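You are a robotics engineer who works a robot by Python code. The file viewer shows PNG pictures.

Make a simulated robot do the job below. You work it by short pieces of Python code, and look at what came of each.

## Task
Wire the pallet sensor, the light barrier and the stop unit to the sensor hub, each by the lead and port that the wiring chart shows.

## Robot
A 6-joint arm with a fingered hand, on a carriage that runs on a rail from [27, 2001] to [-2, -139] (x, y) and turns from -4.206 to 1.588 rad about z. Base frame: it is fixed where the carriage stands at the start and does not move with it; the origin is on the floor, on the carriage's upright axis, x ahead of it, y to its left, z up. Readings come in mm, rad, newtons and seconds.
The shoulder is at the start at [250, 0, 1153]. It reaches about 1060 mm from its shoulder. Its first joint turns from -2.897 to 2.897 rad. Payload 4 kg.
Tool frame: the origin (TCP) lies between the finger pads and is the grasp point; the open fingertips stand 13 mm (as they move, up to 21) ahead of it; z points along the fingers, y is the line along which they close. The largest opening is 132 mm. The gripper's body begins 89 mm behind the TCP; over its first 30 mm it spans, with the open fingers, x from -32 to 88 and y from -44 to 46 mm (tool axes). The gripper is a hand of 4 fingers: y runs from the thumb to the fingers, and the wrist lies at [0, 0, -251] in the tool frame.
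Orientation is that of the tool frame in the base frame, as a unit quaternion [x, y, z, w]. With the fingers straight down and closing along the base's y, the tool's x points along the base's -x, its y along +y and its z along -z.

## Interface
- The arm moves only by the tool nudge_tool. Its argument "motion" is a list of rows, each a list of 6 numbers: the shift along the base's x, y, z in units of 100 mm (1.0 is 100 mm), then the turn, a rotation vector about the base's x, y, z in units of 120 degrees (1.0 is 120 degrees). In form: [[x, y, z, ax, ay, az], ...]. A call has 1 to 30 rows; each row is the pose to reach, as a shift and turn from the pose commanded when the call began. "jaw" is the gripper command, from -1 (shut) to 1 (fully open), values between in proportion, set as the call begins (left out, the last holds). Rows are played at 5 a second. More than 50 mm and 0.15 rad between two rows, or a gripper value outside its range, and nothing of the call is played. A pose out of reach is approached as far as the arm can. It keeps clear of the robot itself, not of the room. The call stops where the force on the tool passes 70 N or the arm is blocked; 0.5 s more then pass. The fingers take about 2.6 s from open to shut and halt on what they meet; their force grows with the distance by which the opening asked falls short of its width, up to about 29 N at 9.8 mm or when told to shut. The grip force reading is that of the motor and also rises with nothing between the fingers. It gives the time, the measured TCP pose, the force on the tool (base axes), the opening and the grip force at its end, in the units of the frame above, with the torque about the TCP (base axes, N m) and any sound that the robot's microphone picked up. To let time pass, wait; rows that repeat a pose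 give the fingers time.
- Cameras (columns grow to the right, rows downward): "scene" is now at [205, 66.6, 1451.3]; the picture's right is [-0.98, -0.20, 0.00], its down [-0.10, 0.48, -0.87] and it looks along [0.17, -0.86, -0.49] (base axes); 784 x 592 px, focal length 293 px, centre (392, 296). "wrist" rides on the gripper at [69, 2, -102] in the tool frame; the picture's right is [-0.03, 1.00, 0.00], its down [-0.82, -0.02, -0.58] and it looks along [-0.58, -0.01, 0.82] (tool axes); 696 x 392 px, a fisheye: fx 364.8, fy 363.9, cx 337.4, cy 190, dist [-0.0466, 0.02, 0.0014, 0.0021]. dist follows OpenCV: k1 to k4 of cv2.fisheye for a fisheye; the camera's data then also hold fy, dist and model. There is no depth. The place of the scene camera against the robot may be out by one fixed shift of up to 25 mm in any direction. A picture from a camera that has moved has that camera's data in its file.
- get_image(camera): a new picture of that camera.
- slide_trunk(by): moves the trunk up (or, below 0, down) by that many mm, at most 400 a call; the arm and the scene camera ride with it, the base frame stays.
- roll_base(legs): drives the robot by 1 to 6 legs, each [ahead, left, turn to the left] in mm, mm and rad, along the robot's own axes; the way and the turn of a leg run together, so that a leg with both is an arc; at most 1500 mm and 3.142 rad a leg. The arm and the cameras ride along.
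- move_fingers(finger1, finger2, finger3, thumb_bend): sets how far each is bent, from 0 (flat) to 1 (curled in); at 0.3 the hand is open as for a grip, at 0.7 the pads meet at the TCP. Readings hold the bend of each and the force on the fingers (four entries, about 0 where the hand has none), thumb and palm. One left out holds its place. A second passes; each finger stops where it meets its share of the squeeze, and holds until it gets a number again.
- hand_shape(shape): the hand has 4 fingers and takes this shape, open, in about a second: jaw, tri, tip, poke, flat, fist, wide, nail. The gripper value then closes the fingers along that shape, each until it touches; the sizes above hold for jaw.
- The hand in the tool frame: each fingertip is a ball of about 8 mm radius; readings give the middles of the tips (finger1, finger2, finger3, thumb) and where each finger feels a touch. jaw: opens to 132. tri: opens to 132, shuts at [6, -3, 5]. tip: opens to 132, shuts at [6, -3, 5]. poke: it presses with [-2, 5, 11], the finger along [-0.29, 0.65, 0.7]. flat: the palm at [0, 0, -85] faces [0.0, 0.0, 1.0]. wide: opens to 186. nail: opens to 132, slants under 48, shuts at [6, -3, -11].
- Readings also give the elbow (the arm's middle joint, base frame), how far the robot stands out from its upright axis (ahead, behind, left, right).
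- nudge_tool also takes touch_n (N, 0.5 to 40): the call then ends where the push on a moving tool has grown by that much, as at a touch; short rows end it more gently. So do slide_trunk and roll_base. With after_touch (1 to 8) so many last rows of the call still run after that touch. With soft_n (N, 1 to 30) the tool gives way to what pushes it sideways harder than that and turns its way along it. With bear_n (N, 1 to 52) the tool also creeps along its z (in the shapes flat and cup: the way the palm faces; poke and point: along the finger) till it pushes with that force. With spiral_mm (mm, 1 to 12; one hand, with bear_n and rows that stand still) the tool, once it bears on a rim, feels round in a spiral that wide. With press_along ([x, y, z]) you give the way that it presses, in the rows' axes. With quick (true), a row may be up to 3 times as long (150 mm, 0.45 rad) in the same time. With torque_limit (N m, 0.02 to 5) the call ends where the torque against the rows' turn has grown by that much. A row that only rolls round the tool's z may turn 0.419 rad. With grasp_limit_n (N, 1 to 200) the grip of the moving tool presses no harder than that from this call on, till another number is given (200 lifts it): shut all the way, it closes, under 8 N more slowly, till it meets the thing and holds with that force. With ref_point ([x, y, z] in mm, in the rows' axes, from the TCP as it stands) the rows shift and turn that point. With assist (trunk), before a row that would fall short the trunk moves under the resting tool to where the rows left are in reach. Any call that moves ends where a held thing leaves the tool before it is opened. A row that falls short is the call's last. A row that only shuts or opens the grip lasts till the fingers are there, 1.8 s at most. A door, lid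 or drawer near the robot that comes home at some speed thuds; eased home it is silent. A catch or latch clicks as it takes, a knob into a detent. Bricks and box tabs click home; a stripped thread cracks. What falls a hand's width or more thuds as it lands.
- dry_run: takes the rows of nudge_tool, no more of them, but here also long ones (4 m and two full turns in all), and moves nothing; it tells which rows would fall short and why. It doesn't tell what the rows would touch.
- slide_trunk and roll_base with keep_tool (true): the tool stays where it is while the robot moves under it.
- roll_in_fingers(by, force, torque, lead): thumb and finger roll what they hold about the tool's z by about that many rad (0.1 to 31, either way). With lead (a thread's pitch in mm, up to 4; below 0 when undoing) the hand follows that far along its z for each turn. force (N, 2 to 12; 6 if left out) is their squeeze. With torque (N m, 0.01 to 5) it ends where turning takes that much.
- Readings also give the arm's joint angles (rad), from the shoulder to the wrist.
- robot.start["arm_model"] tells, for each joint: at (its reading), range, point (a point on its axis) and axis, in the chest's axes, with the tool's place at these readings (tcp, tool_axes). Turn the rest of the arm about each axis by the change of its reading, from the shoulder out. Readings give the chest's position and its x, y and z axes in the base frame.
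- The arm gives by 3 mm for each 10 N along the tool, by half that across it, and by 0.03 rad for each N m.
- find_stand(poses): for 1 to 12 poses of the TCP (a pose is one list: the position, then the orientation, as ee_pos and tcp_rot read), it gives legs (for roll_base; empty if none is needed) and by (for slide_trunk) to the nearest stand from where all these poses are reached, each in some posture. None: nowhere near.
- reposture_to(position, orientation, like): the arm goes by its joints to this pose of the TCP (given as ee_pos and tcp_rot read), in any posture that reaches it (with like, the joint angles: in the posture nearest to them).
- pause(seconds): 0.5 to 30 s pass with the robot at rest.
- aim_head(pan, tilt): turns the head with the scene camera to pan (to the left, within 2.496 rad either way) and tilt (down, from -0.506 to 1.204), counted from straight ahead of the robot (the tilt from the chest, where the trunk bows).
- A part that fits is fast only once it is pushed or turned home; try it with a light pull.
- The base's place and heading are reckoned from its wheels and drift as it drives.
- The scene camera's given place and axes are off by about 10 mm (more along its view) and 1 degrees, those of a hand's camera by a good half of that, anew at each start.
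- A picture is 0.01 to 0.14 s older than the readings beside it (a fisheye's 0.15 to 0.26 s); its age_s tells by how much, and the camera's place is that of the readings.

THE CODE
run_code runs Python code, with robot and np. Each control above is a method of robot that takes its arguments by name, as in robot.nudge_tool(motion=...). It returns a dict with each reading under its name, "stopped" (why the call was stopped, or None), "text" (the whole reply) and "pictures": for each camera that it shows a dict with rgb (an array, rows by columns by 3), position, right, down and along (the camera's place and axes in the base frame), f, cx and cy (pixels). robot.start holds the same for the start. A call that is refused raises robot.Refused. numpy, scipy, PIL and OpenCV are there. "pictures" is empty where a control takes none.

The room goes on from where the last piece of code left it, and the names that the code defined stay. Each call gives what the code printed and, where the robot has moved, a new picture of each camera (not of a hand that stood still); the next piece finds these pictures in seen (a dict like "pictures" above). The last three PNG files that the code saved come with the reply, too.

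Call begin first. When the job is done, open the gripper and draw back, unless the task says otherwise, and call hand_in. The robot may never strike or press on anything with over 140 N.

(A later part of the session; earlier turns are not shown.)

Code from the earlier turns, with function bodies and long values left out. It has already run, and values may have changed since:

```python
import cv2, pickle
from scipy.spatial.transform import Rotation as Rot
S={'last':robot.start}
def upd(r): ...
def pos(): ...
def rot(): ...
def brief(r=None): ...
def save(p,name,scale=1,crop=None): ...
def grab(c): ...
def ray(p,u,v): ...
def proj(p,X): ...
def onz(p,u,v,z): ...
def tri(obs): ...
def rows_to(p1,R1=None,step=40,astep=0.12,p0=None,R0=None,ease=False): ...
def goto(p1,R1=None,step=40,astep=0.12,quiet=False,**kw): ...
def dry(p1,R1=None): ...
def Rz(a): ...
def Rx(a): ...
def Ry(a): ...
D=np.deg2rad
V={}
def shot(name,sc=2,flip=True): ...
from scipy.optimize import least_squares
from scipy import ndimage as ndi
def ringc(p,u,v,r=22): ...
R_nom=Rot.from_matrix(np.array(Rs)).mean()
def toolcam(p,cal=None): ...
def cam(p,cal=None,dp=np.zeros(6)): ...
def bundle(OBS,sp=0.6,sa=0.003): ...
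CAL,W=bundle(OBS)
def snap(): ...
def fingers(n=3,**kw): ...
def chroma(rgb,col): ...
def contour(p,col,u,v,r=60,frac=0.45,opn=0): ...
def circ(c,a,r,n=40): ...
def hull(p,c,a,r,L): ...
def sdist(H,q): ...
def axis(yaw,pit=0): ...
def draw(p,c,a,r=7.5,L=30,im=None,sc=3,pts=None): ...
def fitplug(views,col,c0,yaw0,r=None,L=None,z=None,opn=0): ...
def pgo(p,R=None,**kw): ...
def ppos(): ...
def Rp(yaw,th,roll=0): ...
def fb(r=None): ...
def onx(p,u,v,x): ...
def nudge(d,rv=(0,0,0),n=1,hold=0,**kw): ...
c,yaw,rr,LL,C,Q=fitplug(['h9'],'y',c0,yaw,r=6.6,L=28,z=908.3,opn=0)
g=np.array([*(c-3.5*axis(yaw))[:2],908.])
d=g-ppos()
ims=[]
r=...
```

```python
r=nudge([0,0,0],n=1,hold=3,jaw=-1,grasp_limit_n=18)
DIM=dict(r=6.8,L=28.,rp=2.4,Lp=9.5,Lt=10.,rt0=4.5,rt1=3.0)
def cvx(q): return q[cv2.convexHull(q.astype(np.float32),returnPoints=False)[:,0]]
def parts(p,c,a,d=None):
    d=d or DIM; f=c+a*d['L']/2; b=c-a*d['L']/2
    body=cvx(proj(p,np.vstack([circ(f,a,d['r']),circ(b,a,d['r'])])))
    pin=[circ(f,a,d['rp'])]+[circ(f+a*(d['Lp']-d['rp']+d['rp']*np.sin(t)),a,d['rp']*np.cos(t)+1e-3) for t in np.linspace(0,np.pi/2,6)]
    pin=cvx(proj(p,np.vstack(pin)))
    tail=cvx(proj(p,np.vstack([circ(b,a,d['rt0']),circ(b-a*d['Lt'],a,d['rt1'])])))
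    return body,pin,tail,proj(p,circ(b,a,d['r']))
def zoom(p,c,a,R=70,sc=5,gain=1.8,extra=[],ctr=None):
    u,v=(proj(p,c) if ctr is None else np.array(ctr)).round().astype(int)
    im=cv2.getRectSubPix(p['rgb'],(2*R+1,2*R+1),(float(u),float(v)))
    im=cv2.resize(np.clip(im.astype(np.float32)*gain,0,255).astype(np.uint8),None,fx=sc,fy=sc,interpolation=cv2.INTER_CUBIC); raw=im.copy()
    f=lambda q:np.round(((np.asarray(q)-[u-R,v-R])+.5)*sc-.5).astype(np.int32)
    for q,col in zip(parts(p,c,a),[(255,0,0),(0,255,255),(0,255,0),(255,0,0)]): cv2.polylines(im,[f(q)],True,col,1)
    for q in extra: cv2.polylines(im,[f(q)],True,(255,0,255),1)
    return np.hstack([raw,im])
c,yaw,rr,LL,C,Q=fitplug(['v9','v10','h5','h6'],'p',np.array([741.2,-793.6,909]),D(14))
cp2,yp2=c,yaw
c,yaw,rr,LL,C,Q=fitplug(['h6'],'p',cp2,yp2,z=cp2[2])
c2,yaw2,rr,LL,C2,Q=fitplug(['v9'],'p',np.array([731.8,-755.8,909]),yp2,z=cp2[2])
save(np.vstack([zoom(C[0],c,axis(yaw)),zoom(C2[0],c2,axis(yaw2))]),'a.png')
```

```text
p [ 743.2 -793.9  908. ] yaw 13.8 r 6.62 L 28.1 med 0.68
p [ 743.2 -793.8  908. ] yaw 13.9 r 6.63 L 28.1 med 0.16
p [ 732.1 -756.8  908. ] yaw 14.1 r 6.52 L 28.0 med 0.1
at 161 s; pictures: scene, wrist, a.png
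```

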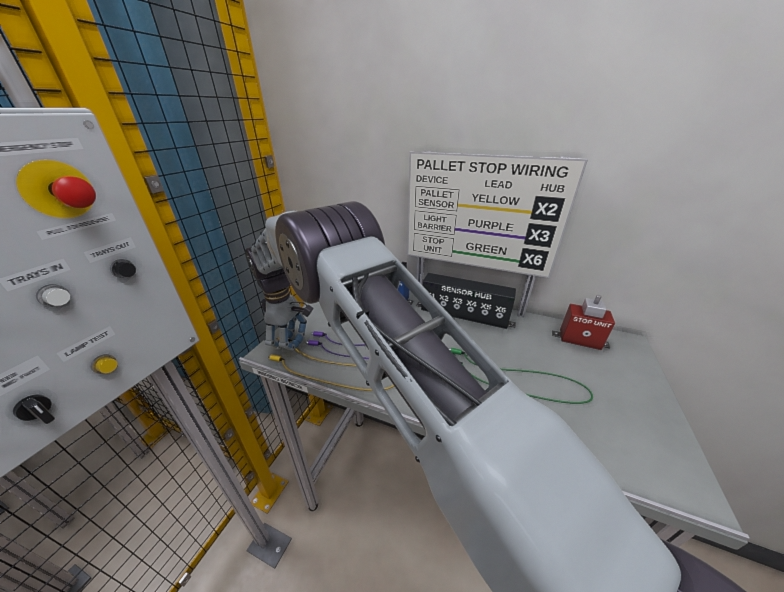

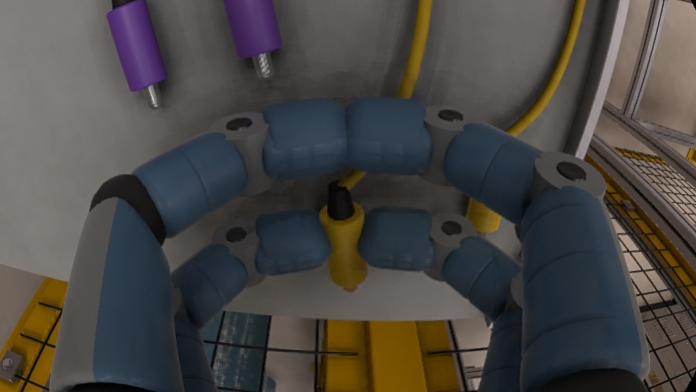

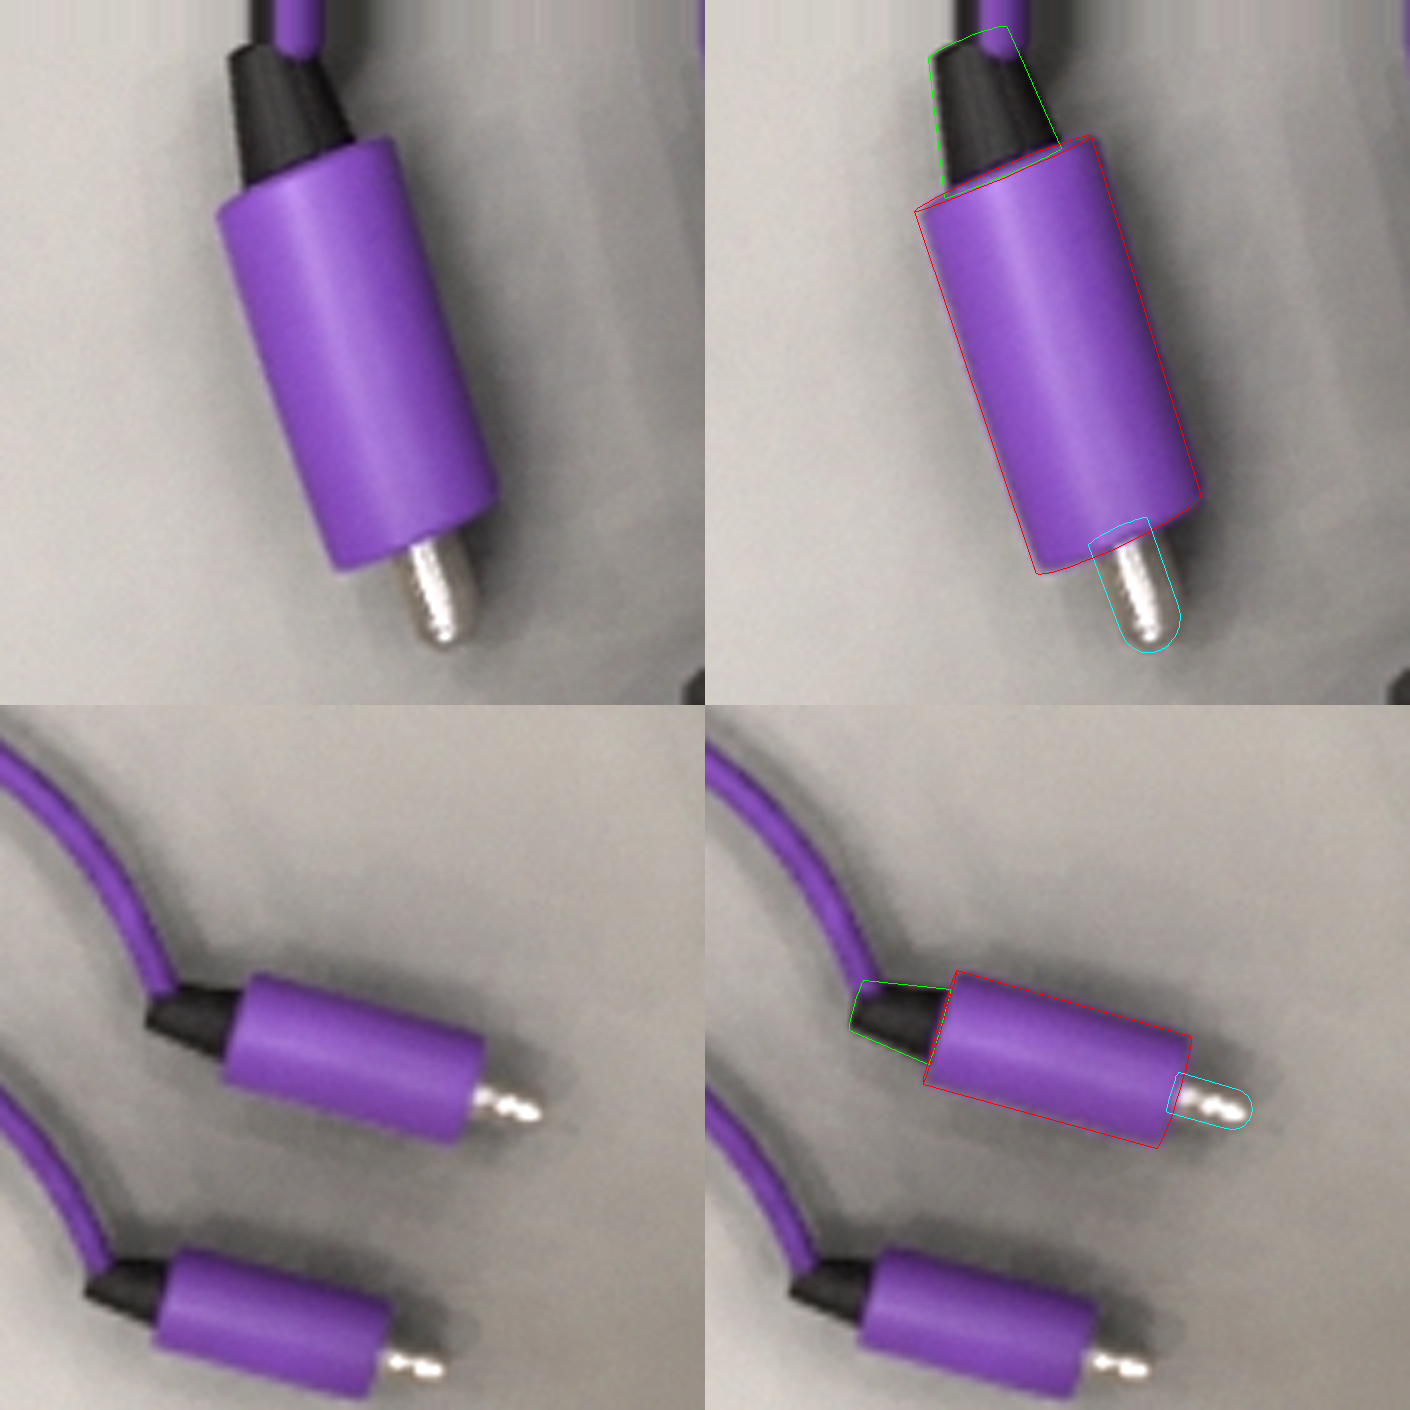

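```python
DIM.update(r=6.55,rp=2.45,Lp=9.7,rt0=4.25,rt1=2.8)
YAW_IN=D(-90.83)
pgo([790,-730,1000],Rp(D(0),0),step=15); fb()
pgo([620,-860,1010],Rp(D(-45),0),step=20,astep=0.08); fb()
pgo([429,-950,960],Rp(YAW_IN,0),step=20,astep=0.08); fb()
p=shot('i1')
```

```text
{'stopped': None, 'clock': 163.0, 'ee_pos': [772.5, -729.8, 988.0], 'tcp_rot': [0.0, 1.0, 0.0, -0.002], 'ft_force': [-0.5, 0.6, 0.2], 'wrist_torque': [0.0, 0.02, -0.02], 'finger_gap': 0.0, 'grasp_force': 18.4}
{'ee_pos': [772.5, -729.8, 988.0], 'ft_force': [-0.5, 0.6, 0.2], 'wrist_torque': [0.0, 0.02, -0.02], 'grasp_force': 18.4, 'bend': [0.76, 0.73, 0.73, 0.84], 'finger forces': [0.0, 15.7, 15.6, 0.1, 0.0, 0.1], 'fingertips': [[17.9, 6.2, -10.4], [-18.5, 11.0, -11.2], [-18.0, -13.2, -11.7], [18.3, -3.5, -11.0]], 'touch': [None, [-18.1, 7.6, -10.0], [-17.1, -6.5, -9.1], None]} []
{'stopped': None, 'clock': 165.6, 'ee_pos': [607.0, -847.6, 999.5], 'tcp_rot': [0.383, 0.924, 0.001, 0.002], 'ft_force': [-0.3, -1.0, -1.1], 'wrist_torque': [-0.01, 0.01, -0.05], 'finger_gap': 0.0, 'grasp_force': 18.1}
{'ee_pos': [607.0, -847.6, 999.5], 'ft_force': [-0.3, -1.0, -1.1], 'wrist_torque': [-0.01, 0.01, -0.05], 'grasp_force': 18.1, 'bend': [0.76, 0.73, 0.73, 0.84], 'finger forces': [0.0, 15.7, 15.5, 0.1, 0.0, 0.0], 'fingertips': [[17.9, 6.2, -10.4], [-18.5, 11.0, -11.2], [-18.0, -13.2, -11.7], [18.3, -3.5, -11.0]], 'touch': [None, [-19.3, 6.7, -9.0], [-17.7, -6.3, -9.8], None]} []
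{'stopped': None, 'clock': 168.3, 'ee_pos': [429.2, -932.7, 948.0], 'tcp_rot': [0.713, 0.701, 0.001, -0.001], 'ft_force': [1.0, 0.2, 0.2], 'wrist_torque': [-0.02, -0.01, -0.02], 'finger_gap': 0.0, 'grasp_force': 18.1}
{'ee_pos': [429.2, -932.7, 948.0], 'ft_force': [1.0, 0.2, 0.2], 'wrist_torque': [-0.02, -0.01, -0.02], 'grasp_force': 18.1, 'bend': [0.76, 0.73, 0.73, 0.84], 'finger forces': [0.0, 15.7, 15.5, 0.0, 0.0, 0.1], 'fingertips': [[17.9, 6.2, -10.4], [-18.5, 11.0, -11.2], [-18.0, -13.2, -11.7], [18.3, -3.5, -11.0]], 'touch': [None, [-18.6, 7.9, -9.7], [-17.6, -7.2, -8.4], None]} []
at 169 s; pictures: scene, wrist, i1.png
```

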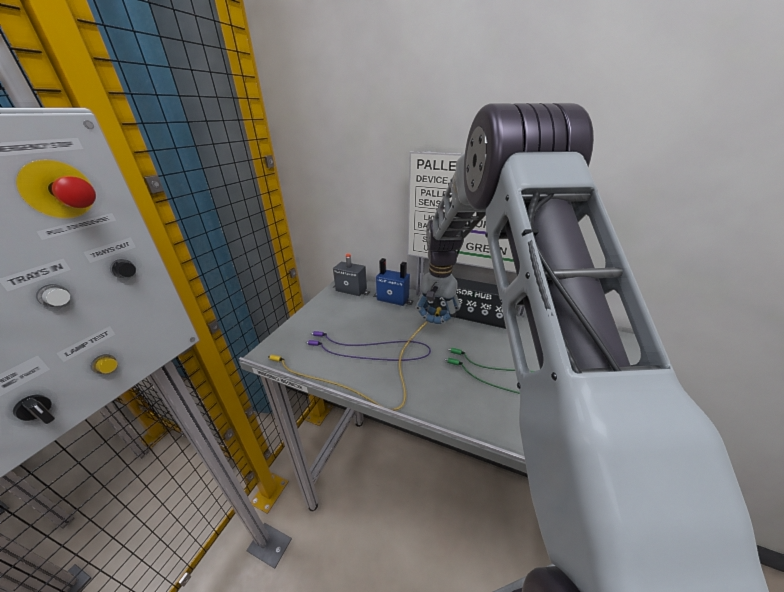

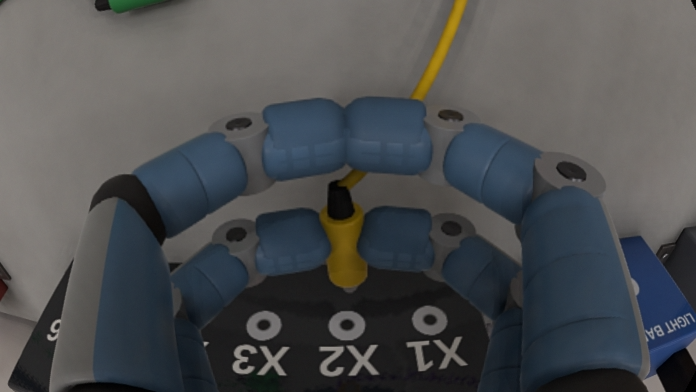

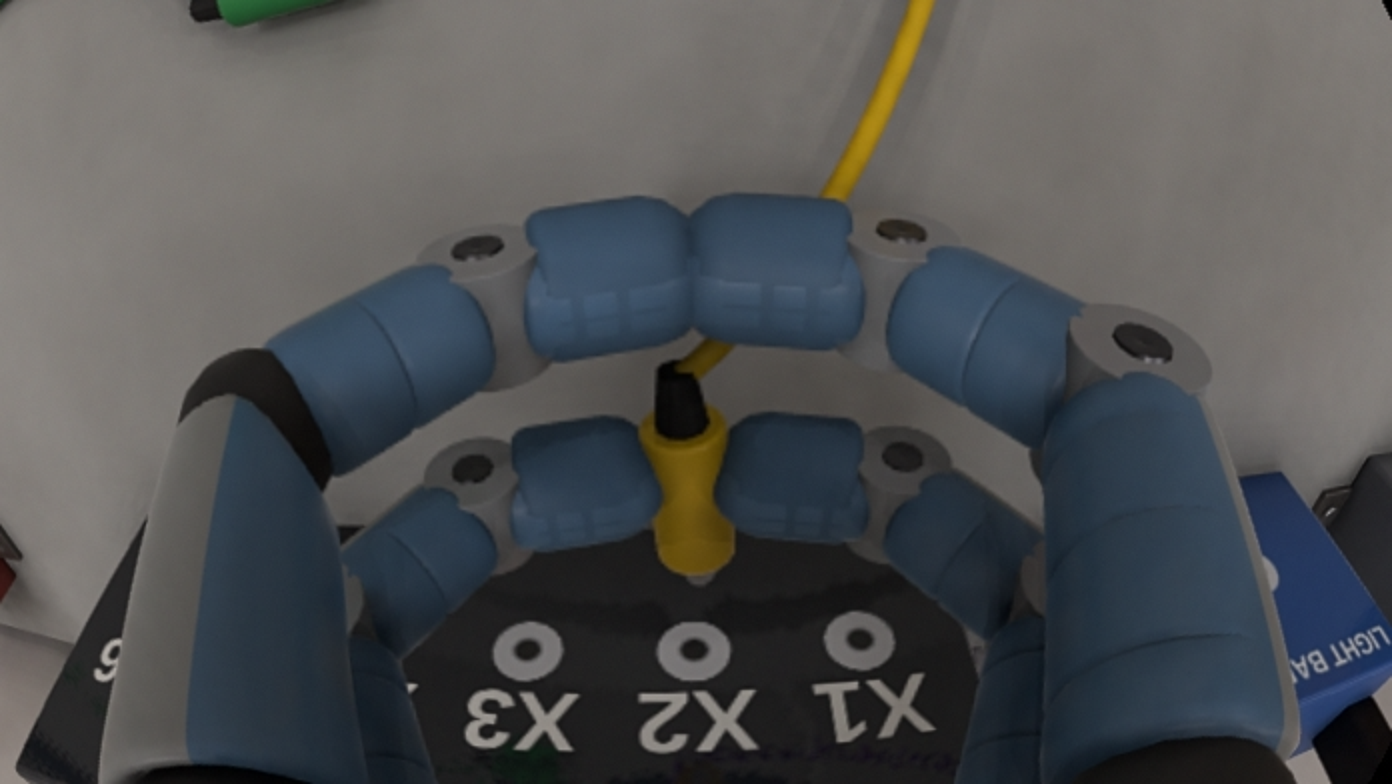

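```python
def maskcontour(b,x0,y0,sc,seed):
    L,n=ndi.label(b); l=L[int((seed[1]-y0+.5)*sc),int((seed[0]-x0+.5)*sc)]
    if l==0: return np.zeros((0,2))
    cs,_=cv2.findContours((L==l).astype(np.uint8),cv2.RETR_EXTERNAL,cv2.CHAIN_APPROX_NONE)
    return (max(cs,key=len)[:,0,:].astype(float)[::3]+.5)/sc-.5+[x0,y0]
def tax(yw,pt): return np.array([-np.cos(yw)*np.cos(pt),np.sin(yw)*np.cos(pt),np.sin(pt)])
def inhand(p,col,x0=None,tip=None,z0=-8.5,show=True,name='a.png',zs=0.7):
    T=toolcam(p)
    x=np.array([-21.,0,z0,0,0]) if x0 is None else np.array(x0)
    c,a=x[:3],tax(x[3],x[4])
    Q=contour(T,col,*proj(T,c+[0,0,-6]),r=70,frac=0.4)
    # dark tail outline
    sc=4; s=proj(T,c-a*19); X0,Y0=int(s[0])-30,int(s[1])-35
    g=cv2.resize(p['rgb'][Y0:Y0+70,X0:X0+60].astype(np.float32).max(2),None,fx=sc,fy=sc,interpolation=cv2.INTER_CUBIC)
    lo=np.median(g[int((s[1]-Y0)*sc)-12:int((s[1]-Y0)*sc)+12,int((s[0]-X0)*sc)-12:int((s[0]-X0)*sc)+12]); hi=np.median(g)
    Qt=maskcontour(g<(lo+hi)/2,X0,Y0,sc,s) if hi>lo+15 else np.zeros((0,2))
    def res(x):
        c,a=x[:3],tax(x[3],x[4]); B,Pn,Tl,_=parts(T,c,a)
        db,dt=sdist(B,Q),sdist(Tl,Q)
        r=[np.where(abs(db)<abs(dt),db,dt),sdist(Tl,Qt)*0.8]
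        t=(-18-c[0])/a[0]; m=c+a*t
        r.append([(m[2]-z0)/zs]*6)
        if tip is not None: r.append(np.repeat(sdist(Pn,np.array(tip,float)),8))
        return np.concatenate(r)
    for fs in (3,1.2,0.5): x=least_squares(res,x,loss='cauchy',f_scale=fs,x_scale=[1,1,1,.05,.05],diff_step=None).x
    c,a=x[:3],tax(x[3],x[4]); tp=c+a*(14+DIM['Lp'])
    print('plug c',c.round(2),'yaw',np.rad2deg(x[3]).round(1),'pitch',np.rad2deg(x[4]).round(1),'tip',tp.round(2))
    if show: save(zoom(T,c,a,R=70,sc=5,gain=1.5),name)
    return x,c,a,tp
def locate(p,keys,verbose=True):
    # shift of the world points as seen in this picture (3 dof), from the rings
    C=cam(p); ob=[]
    for k in keys:
        q=proj(C,W[k]); m=ringc(p,*q,r=32)
        if m is None: print(k,'not found'); continue
        ob.append((k,np.array(m[:2]),m[2]))
        if verbose: print(k,'pred',q.round(1),'seen',np.round(m,1))
    f=lambda d:np.concatenate([(proj(C,W[k]+d)-m)/0.3 for k,m,_ in ob]+[d/1.2])
    d=least_squares(f,np.zeros(3)).x
    if verbose: print('shift',d.round(2),f(d).round(1))
    return d
p=V['i1']
xh,ch,ah,tp=inhand(p,'y')
dW=locate(p,['X1','X2','X3'])
```

```text
plug c [-24.63   0.59  -8.94] yaw 3.8 pitch -3.1 tip [-48.24   2.15 -10.24]
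X1 pred [429.4 321.5] seen [429.1 320.   15.9]
X2 pred [346.  326.7] seen [346.5 325.3  16.5]
X3 pred [262.2 326.7] seen [263.4 325.2  15.9]
shift [ 0.24 -0.76 -1.4 ] [ 0.4  0.1 -0.1 -0.2 -0.3  0.1  0.2 -0.6 -1.2]
at 169 s; pictures: a.png
```

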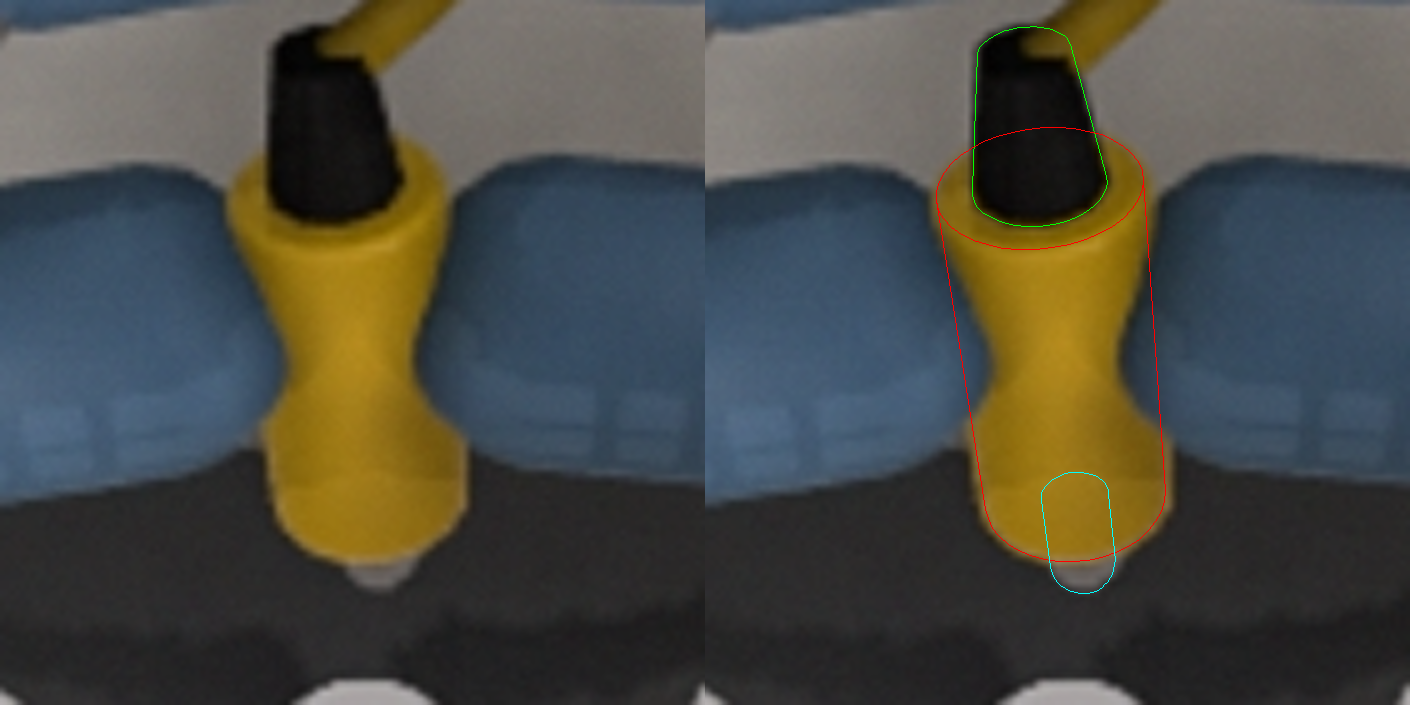

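```python
NIN=axis(YAW_IN)
def align(a,roll=0,n=None):
    n=NIN if n is None else n
    R0=Rp(YAW_IN,0)
    v=R0.apply(a); ax=np.cross(v,n); s=np.linalg.norm(ax)
    R1=Rot.from_rotvec(ax/s*np.arcsin(s))*R0
    return Rot.from_rotvec(n*D(roll))*R1
def Rpic(p):
    return Rot.from_matrix(np.array([p['right'],p['down'],p['along']]).T)*R_nom.inv()
DIM.update(r=6.9)
xh,ch,ah,tp=inhand(p,'y',x0=xh)
Ri=align(ah)
tgt=W['X2']+dW-NIN*14
goto(tgt-Ri.apply(tp),Ri,step=10); fb()
p=shot('i2')
xh,ch,ah,tp=inhand(p,'y',x0=xh); dW=locate(p,['X1','X3'])
print('tip-hole',p['tcp']+Rpic(p).apply(tp)-(W['X2']+dW),'axis',Rpic(p).apply(ah))
```

```text
plug c [-24.69   0.59  -8.61] yaw 3.9 pitch -2.4 tip [-48.31   2.2   -9.62]
{'stopped': None, 'clock': 170.0, 'ee_pos': [431.5, -963.0, 938.6], 'tcp_rot': [0.737, 0.675, 0.013, -0.013], 'ft_force': [0.0, -0.1, 0.0], 'wrist_torque': [0.0, -0.01, -0.04], 'finger_gap': 0.0, 'grasp_force': 18.1}
{'ee_pos': [431.5, -963.0, 938.6], 'ft_force': [0.0, -0.1, 0.0], 'wrist_torque': [0.0, -0.01, -0.04], 'grasp_force': 18.1, 'bend': [0.76, 0.73, 0.73, 0.84], 'finger forces': [0.0, 15.8, 15.6, 0.0, 0.0, 0.1], 'fingertips': [[17.9, 6.2, -10.4], [-18.5, 11.0, -11.2], [-18.0, -13.2, -11.7], [18.3, -3.5, -11.0]], 'touch': [None, [-19.1, 6.9, -9.7], [-19.0, -7.5, -9.8], None]} []
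plug c [-27.57   0.62  -5.92] yaw 4.0 pitch -4.6 tip [-51.13   2.27  -7.82]
X1 pred [450.5 300.2] seen [451.8 303.6  17.2]
X3 pred [251.2 314.8] seen [254.9 317.3  18.4]
shift [ 0.89 -2.42 -0.2 ] [ 0.1 -1.6 -0.4  1.5  0.7 -2.  -0.2]
tip-hole [ 0.075 13.12  -1.709] axis [-0.017 -0.999  0.043]
at 171 s; pictures: scene, wrist, i2.png, a.png
```

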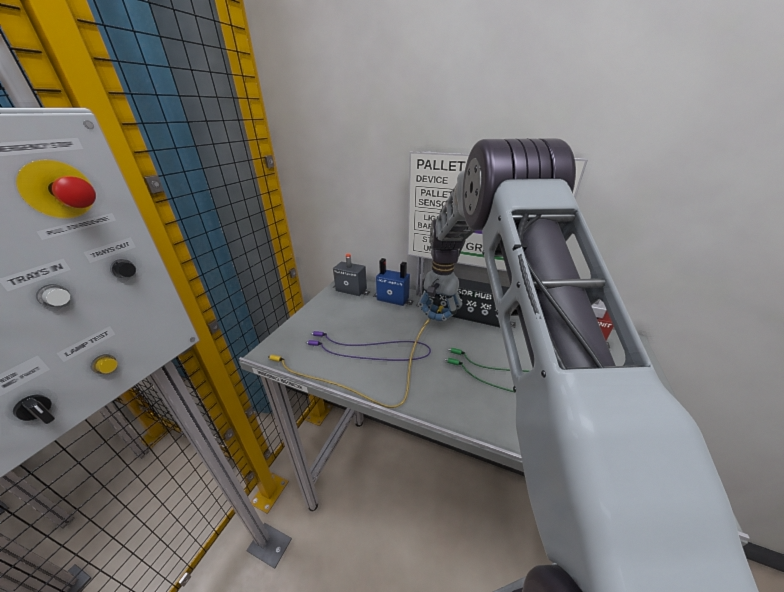

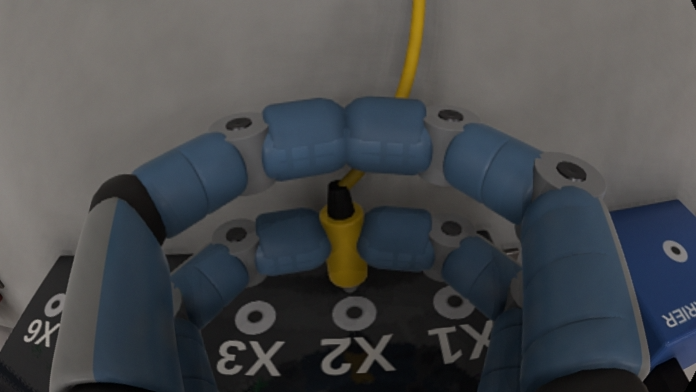

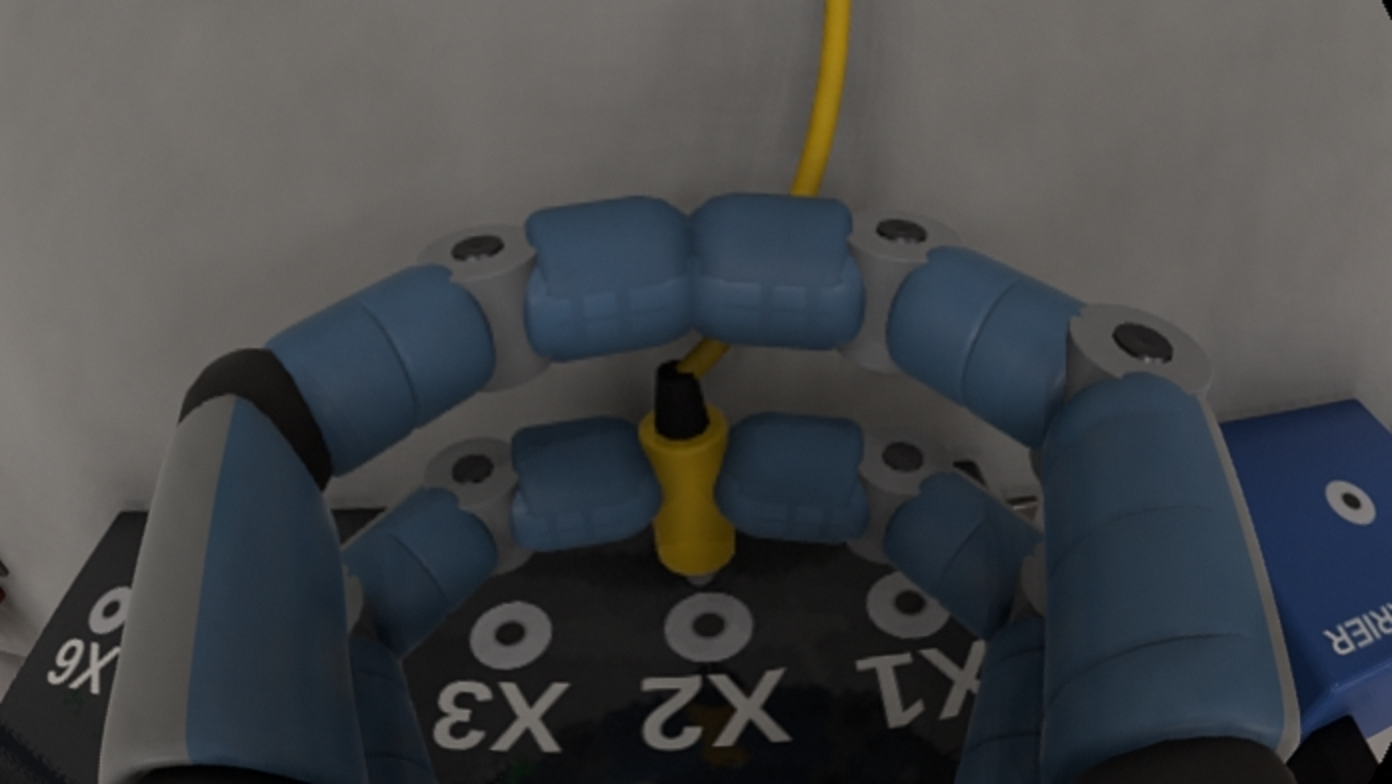

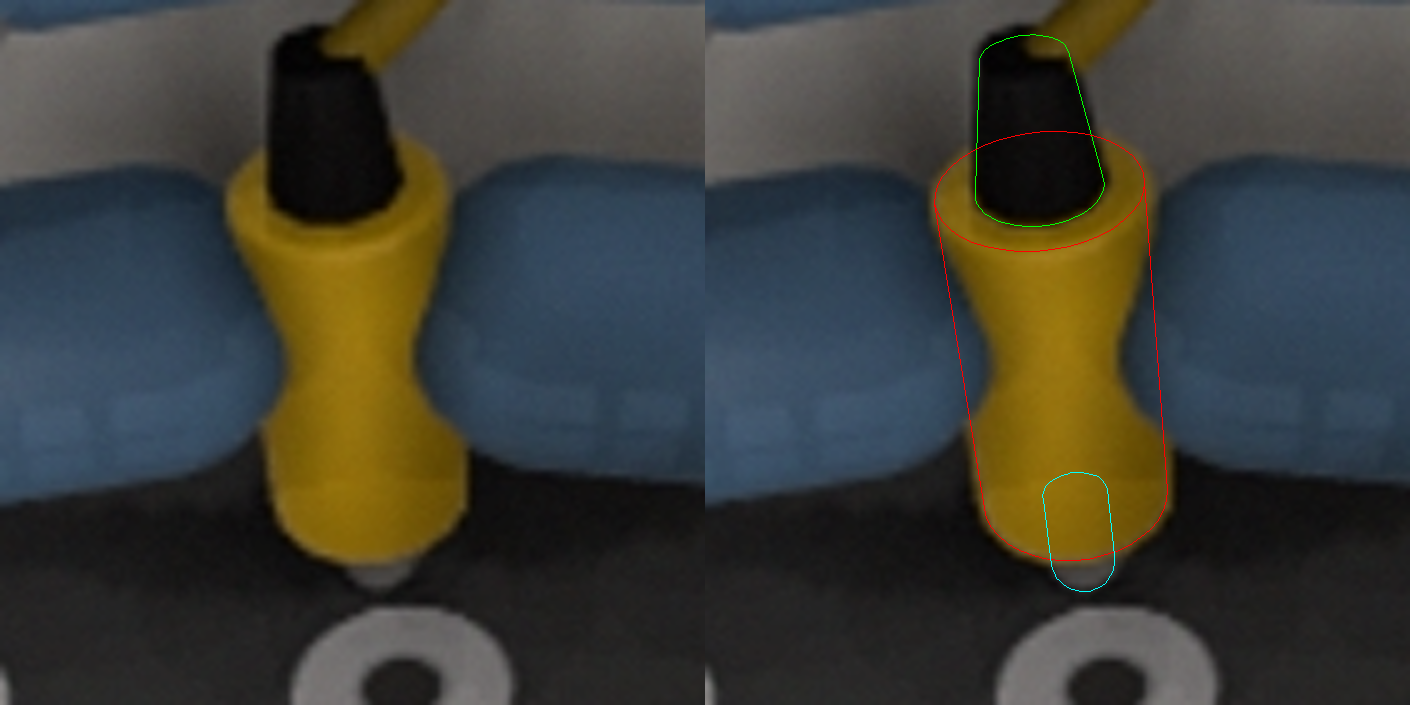

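```python
tp=np.array([-48.3,2.15,-9.8]); ah=tax(D(3.9),D(-2.5))
dW=locate(p,['X2','X3'])
e=p['tcp']+Rpic(p).apply(tp)-(W['X2']+dW); along=e@NIN; lat=e-along*NIN; print('along',along,'lat',lat)
nudge(-lat+NIN*(-along-6),n=2)
p=shot('i3'); dW=locate(p,['X3'])
e=p['tcp']+Rpic(p).apply(tp)-(W['X2']+dW); along=e@NIN; lat=e-along*NIN; print('along',along,'lat',lat)
T=toolcam(p); hole=Rpic(p).inv().apply(W['X2']+dW-p['tcp']); ni=Rpic(p).inv().apply(NIN)
save(zoom(T,tp-ah*23.7,ah,R=70,sc=5,gain=1.5,extra=[proj(T,circ(hole,ni,9.5)),proj(T,circ(hole,ni,3))],ctr=(348,265)),'a.png')
```

```text
X2 pred [349.9 311. ] seen [353.8 313.3  19.6]
X3 pred [251.2 314.8] seen [254.9 317.3  18.4]
shift [ 1.51 -0.91  0.68] [-0.   0.1 -0.1 -0.2  1.3 -0.8  0.6]
along -14.356263847488401 lat [-0.625  0.009 -0.504]
X3 pred [246.2 302.6] seen [248.6 304.3  18.3]
shift [ 0.88 -0.7   0.38] [-0.1 -0.1  0.7 -0.6  0.3]
along -5.545540205721503 lat [-0.317  0.005 -0.278]
at 172 s; pictures: scene, wrist, i3.png, a.png
```

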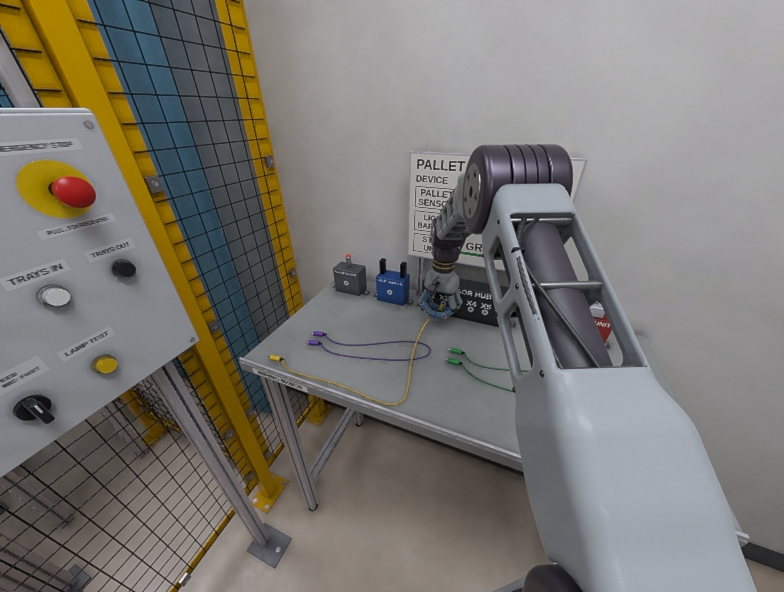

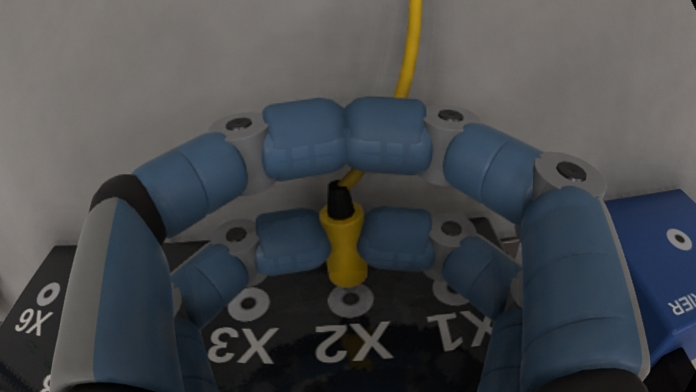

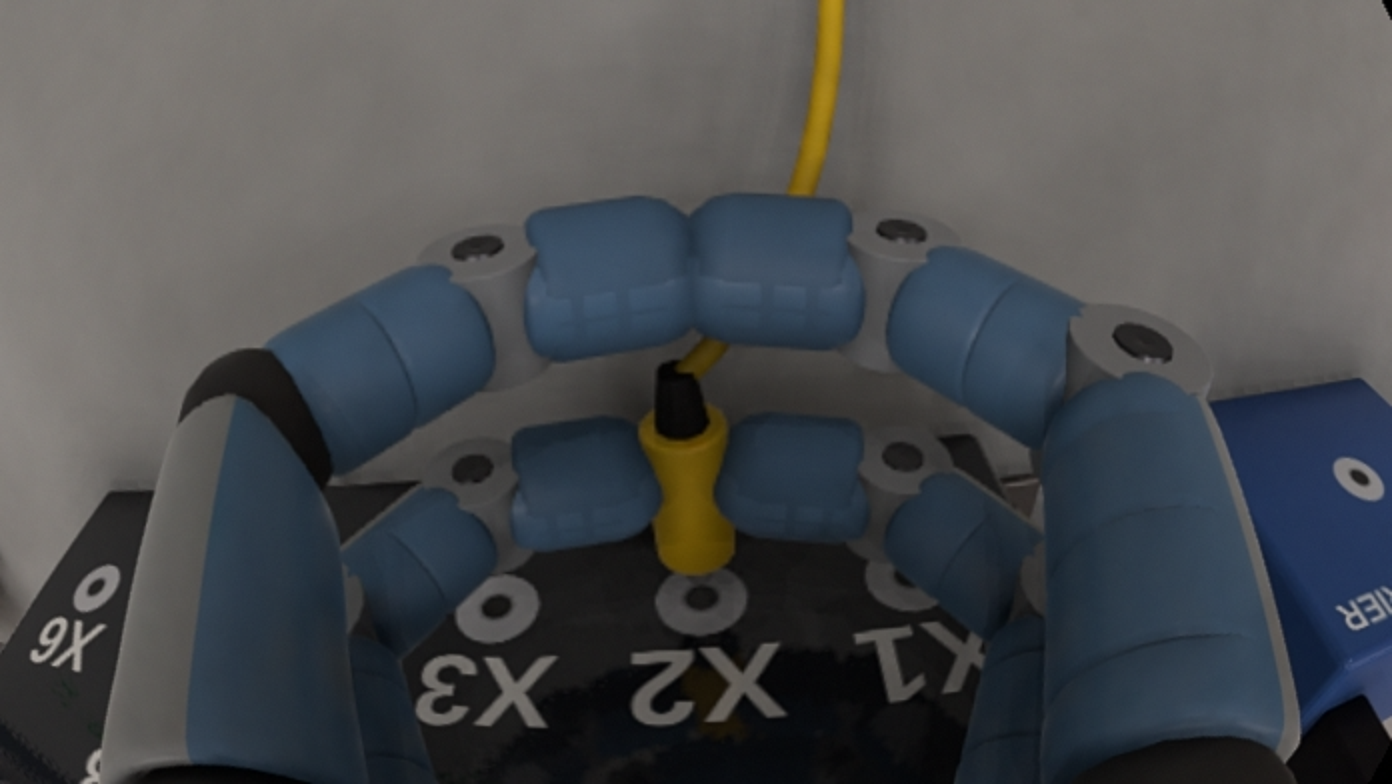

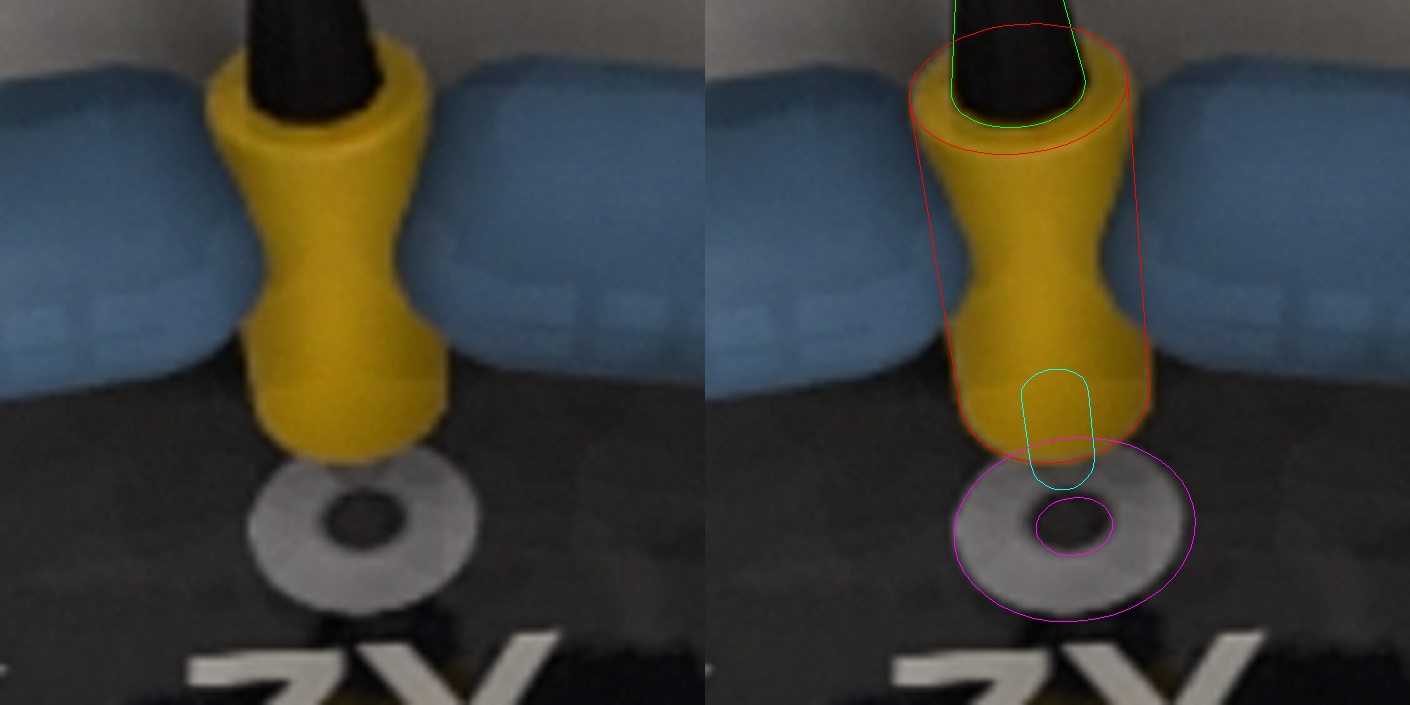

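```python
def snd(r): 
    return [l for l in r['text'].splitlines() if l.split(':')[0] not in ('clock','ee_pos','tcp_rot','ft_force','wrist_torque','finger_gap','grasp_force','shape','bend','finger forces','fingertips','touch','joint angles','elbow','trunk travel left (down, up)','robot x, y, heading','stands out','chest position','chest axes','head pan, tilt',"joints allow a turn about the tool's z of")]
def crop(p,ctr=(348,250),R=70,sc=3,gain=1.5):
    im=cv2.getRectSubPix(p['rgb'],(2*R+1,2*R+1),(float(ctr[0]),float(ctr[1])))
    return cv2.resize(np.clip(im.astype(np.float32)*gain,0,255).astype(np.uint8),None,fx=sc,fy=sc,interpolation=cv2.INTER_CUBIC)
p0=pos(); ims=[]
for st in (5,3,3):
    r=nudge(NIN*st,n=st,hold=2,touch_n=4); print(round((pos()-p0)@NIN,1),r['ft_force'],snd(r)); ims.append(crop(grab('wrist')))
    if r['stopped']: break
save(np.hstack(ims),'a.png')
```

```text
4.4 [0.7, -0.8, 0.2] ['mean force: [-0.05, 0.04, -0.29]']
7.8 [-0.1, 1.4, -1.5] ['mean force: [-0.06, 0.99, -0.36]']
8.9 [0.5, 4.0, -0.5] ['mean force: [-0.12, 3.33, -0.21]']
at 176 s; pictures: scene, wrist, a.png
```

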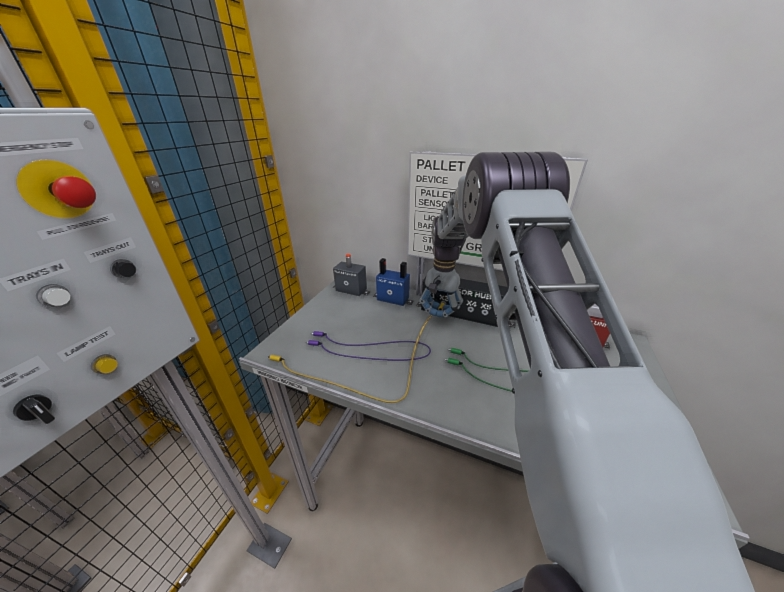

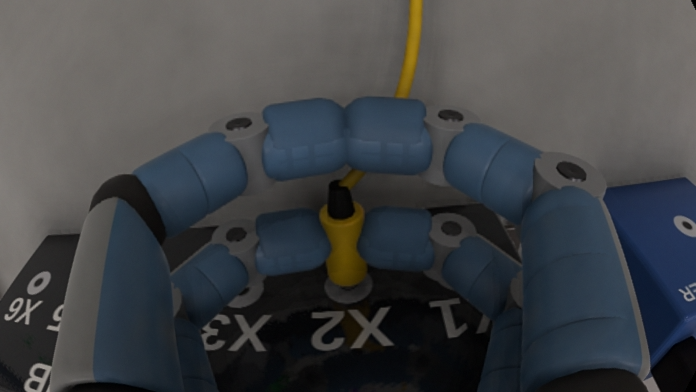

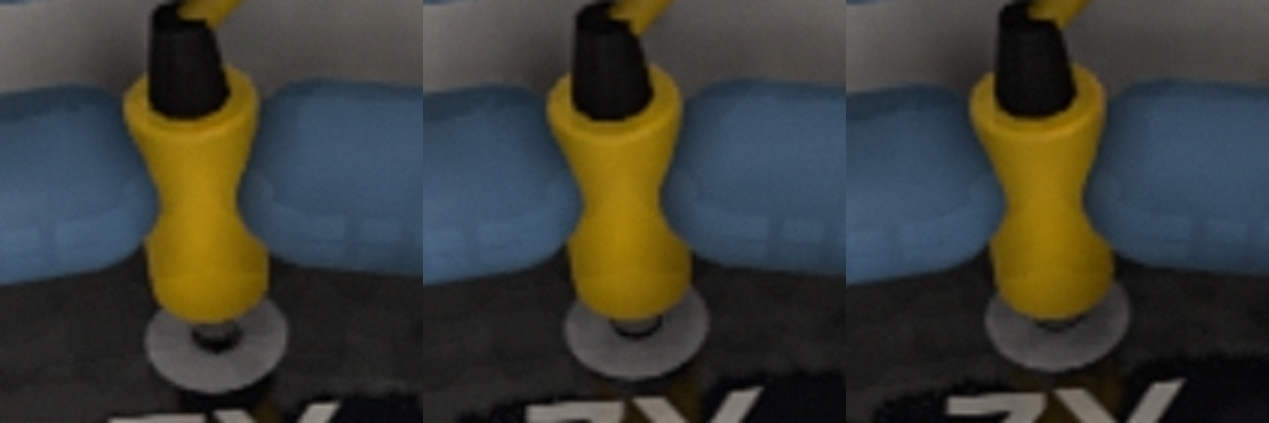

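```python
ims=[]
for st in (3,3,3,3):
    r=nudge(NIN*st,n=st,hold=2); print(round((pos()-p0)@NIN,1),r['ft_force'],r['touch'],snd(r)); ims.append(crop(grab('wrist'),sc=2.5))
    if r['stopped'] or r['ft_force'][1]>11: break
save(np.hstack(ims),'a.png')
```

```text
12.2 [-0.5, 6.7, 0.1] [None, [-19.4, 6.4, -9.9], [-19.0, -7.0, -8.6], None] ['mean force: [-0.31, 7.42, 0.39]']
12.7 [-0.3, 10.1, 1.2] [None, [-18.8, 5.9, -9.8], [-18.1, -7.5, -8.8], None] ['mean force: [0.13, 10.26, -0.17]']
16.7 [0.2, 9.4, -0.3] [None, [-18.8, 4.7, -9.2], [-18.1, -7.2, -9.6], None] ['mean force: [-0.16, 8.93, -0.22]', 'heard: snap']
17.8 [0.5, 14.5, 0.5] [None, [-19.0, 5.9, -7.5], [-16.6, -7.4, -9.2], None] ['mean force: [-0.05, 14.26, -0.21]']
at 180 s; pictures: scene, wrist, a.png
```

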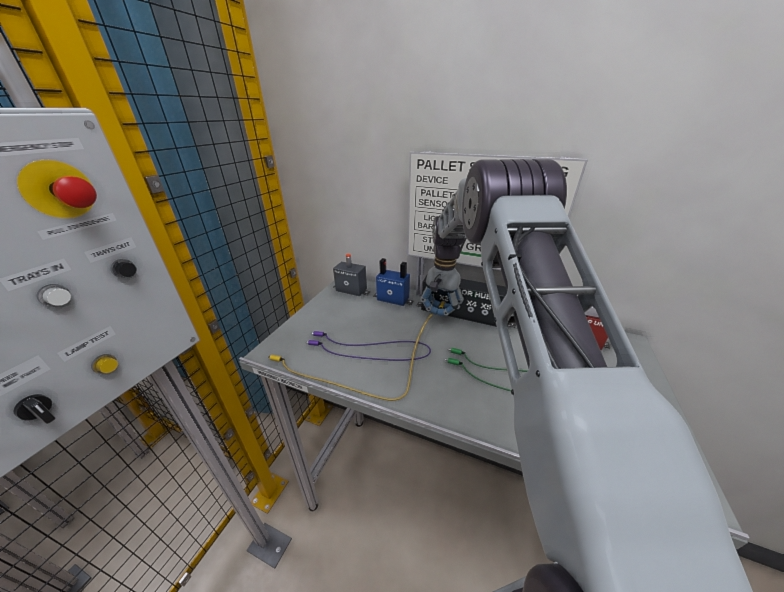

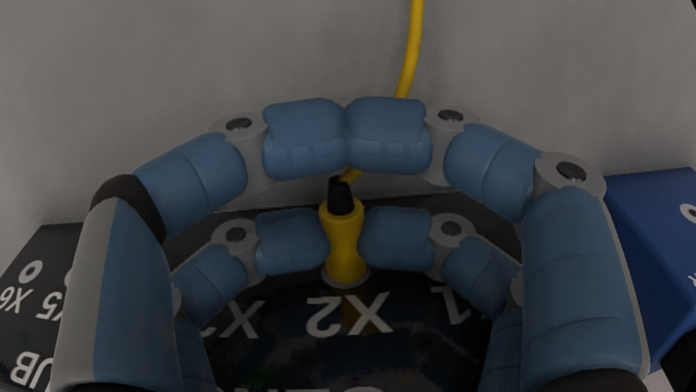

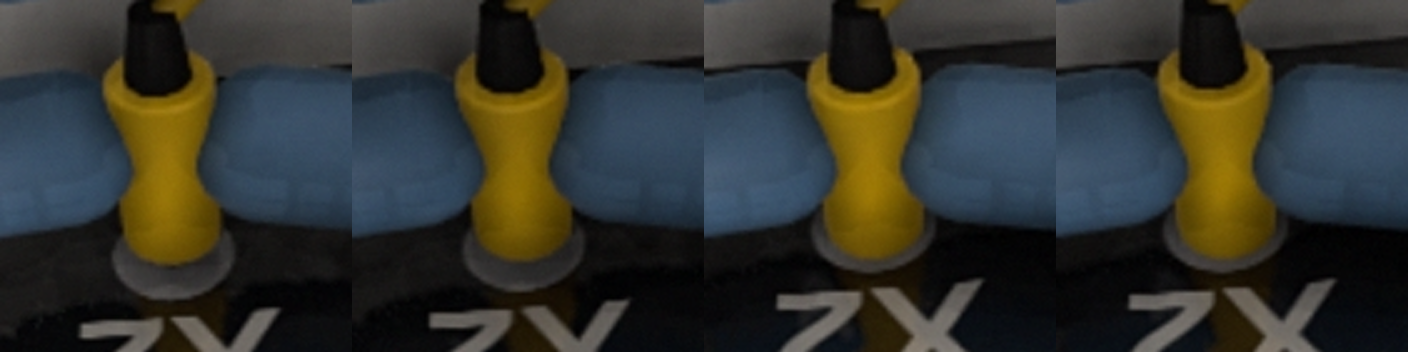

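```python
def fy():
    r=upd(robot.pause(seconds=0.5)); return np.array(r['ft_force'])
r=nudge(-NIN*7,n=4,hold=2); print(r['ft_force'],snd(r),round((pos()-p0)@NIN,1))
for th,ro in [(0,0),(0,45),(20,25),(25,20),(25,30),(30,20)]:
    R=Rot.from_rotvec(NIN*D(ro))*Rp(YAW_IN,th)
    pin=W['PS']-NIN*12
    T_=pin-R.apply([-18,0,-10]); wr=T_+R.apply([0,0,-251])
    print(th,ro,wr.round(),round(np.linalg.norm(wr-S['last']['chest position'])),dry(T_,R).splitlines()[0][:200])
```

```text
[-0.3, -2.0, -1.2] ['mean force: [0.47, -2.0, -1.6]'] 17.3
0 0 [  776. -1000.  1187.] 910 would fall short: row 1 (row 1: the arm is stretched; short by 167.0 mm and 0.035 rad; no clear posture reaches the last pose from here; with assist the robot looks for a place from which the rows are
0 45 [ 606. -998. 1116.] 801 every row is in reach
20 25 [ 684. -918. 1146.] 786 every row is in reach
25 20 [ 705. -899. 1144.] 787 every row is in reach
25 30 [ 672. -899. 1129.] 764 every row is in reach
30 20 [ 710. -881. 1134.] 778 every row is in reach
at 181 s; pictures: scene, wrist
```

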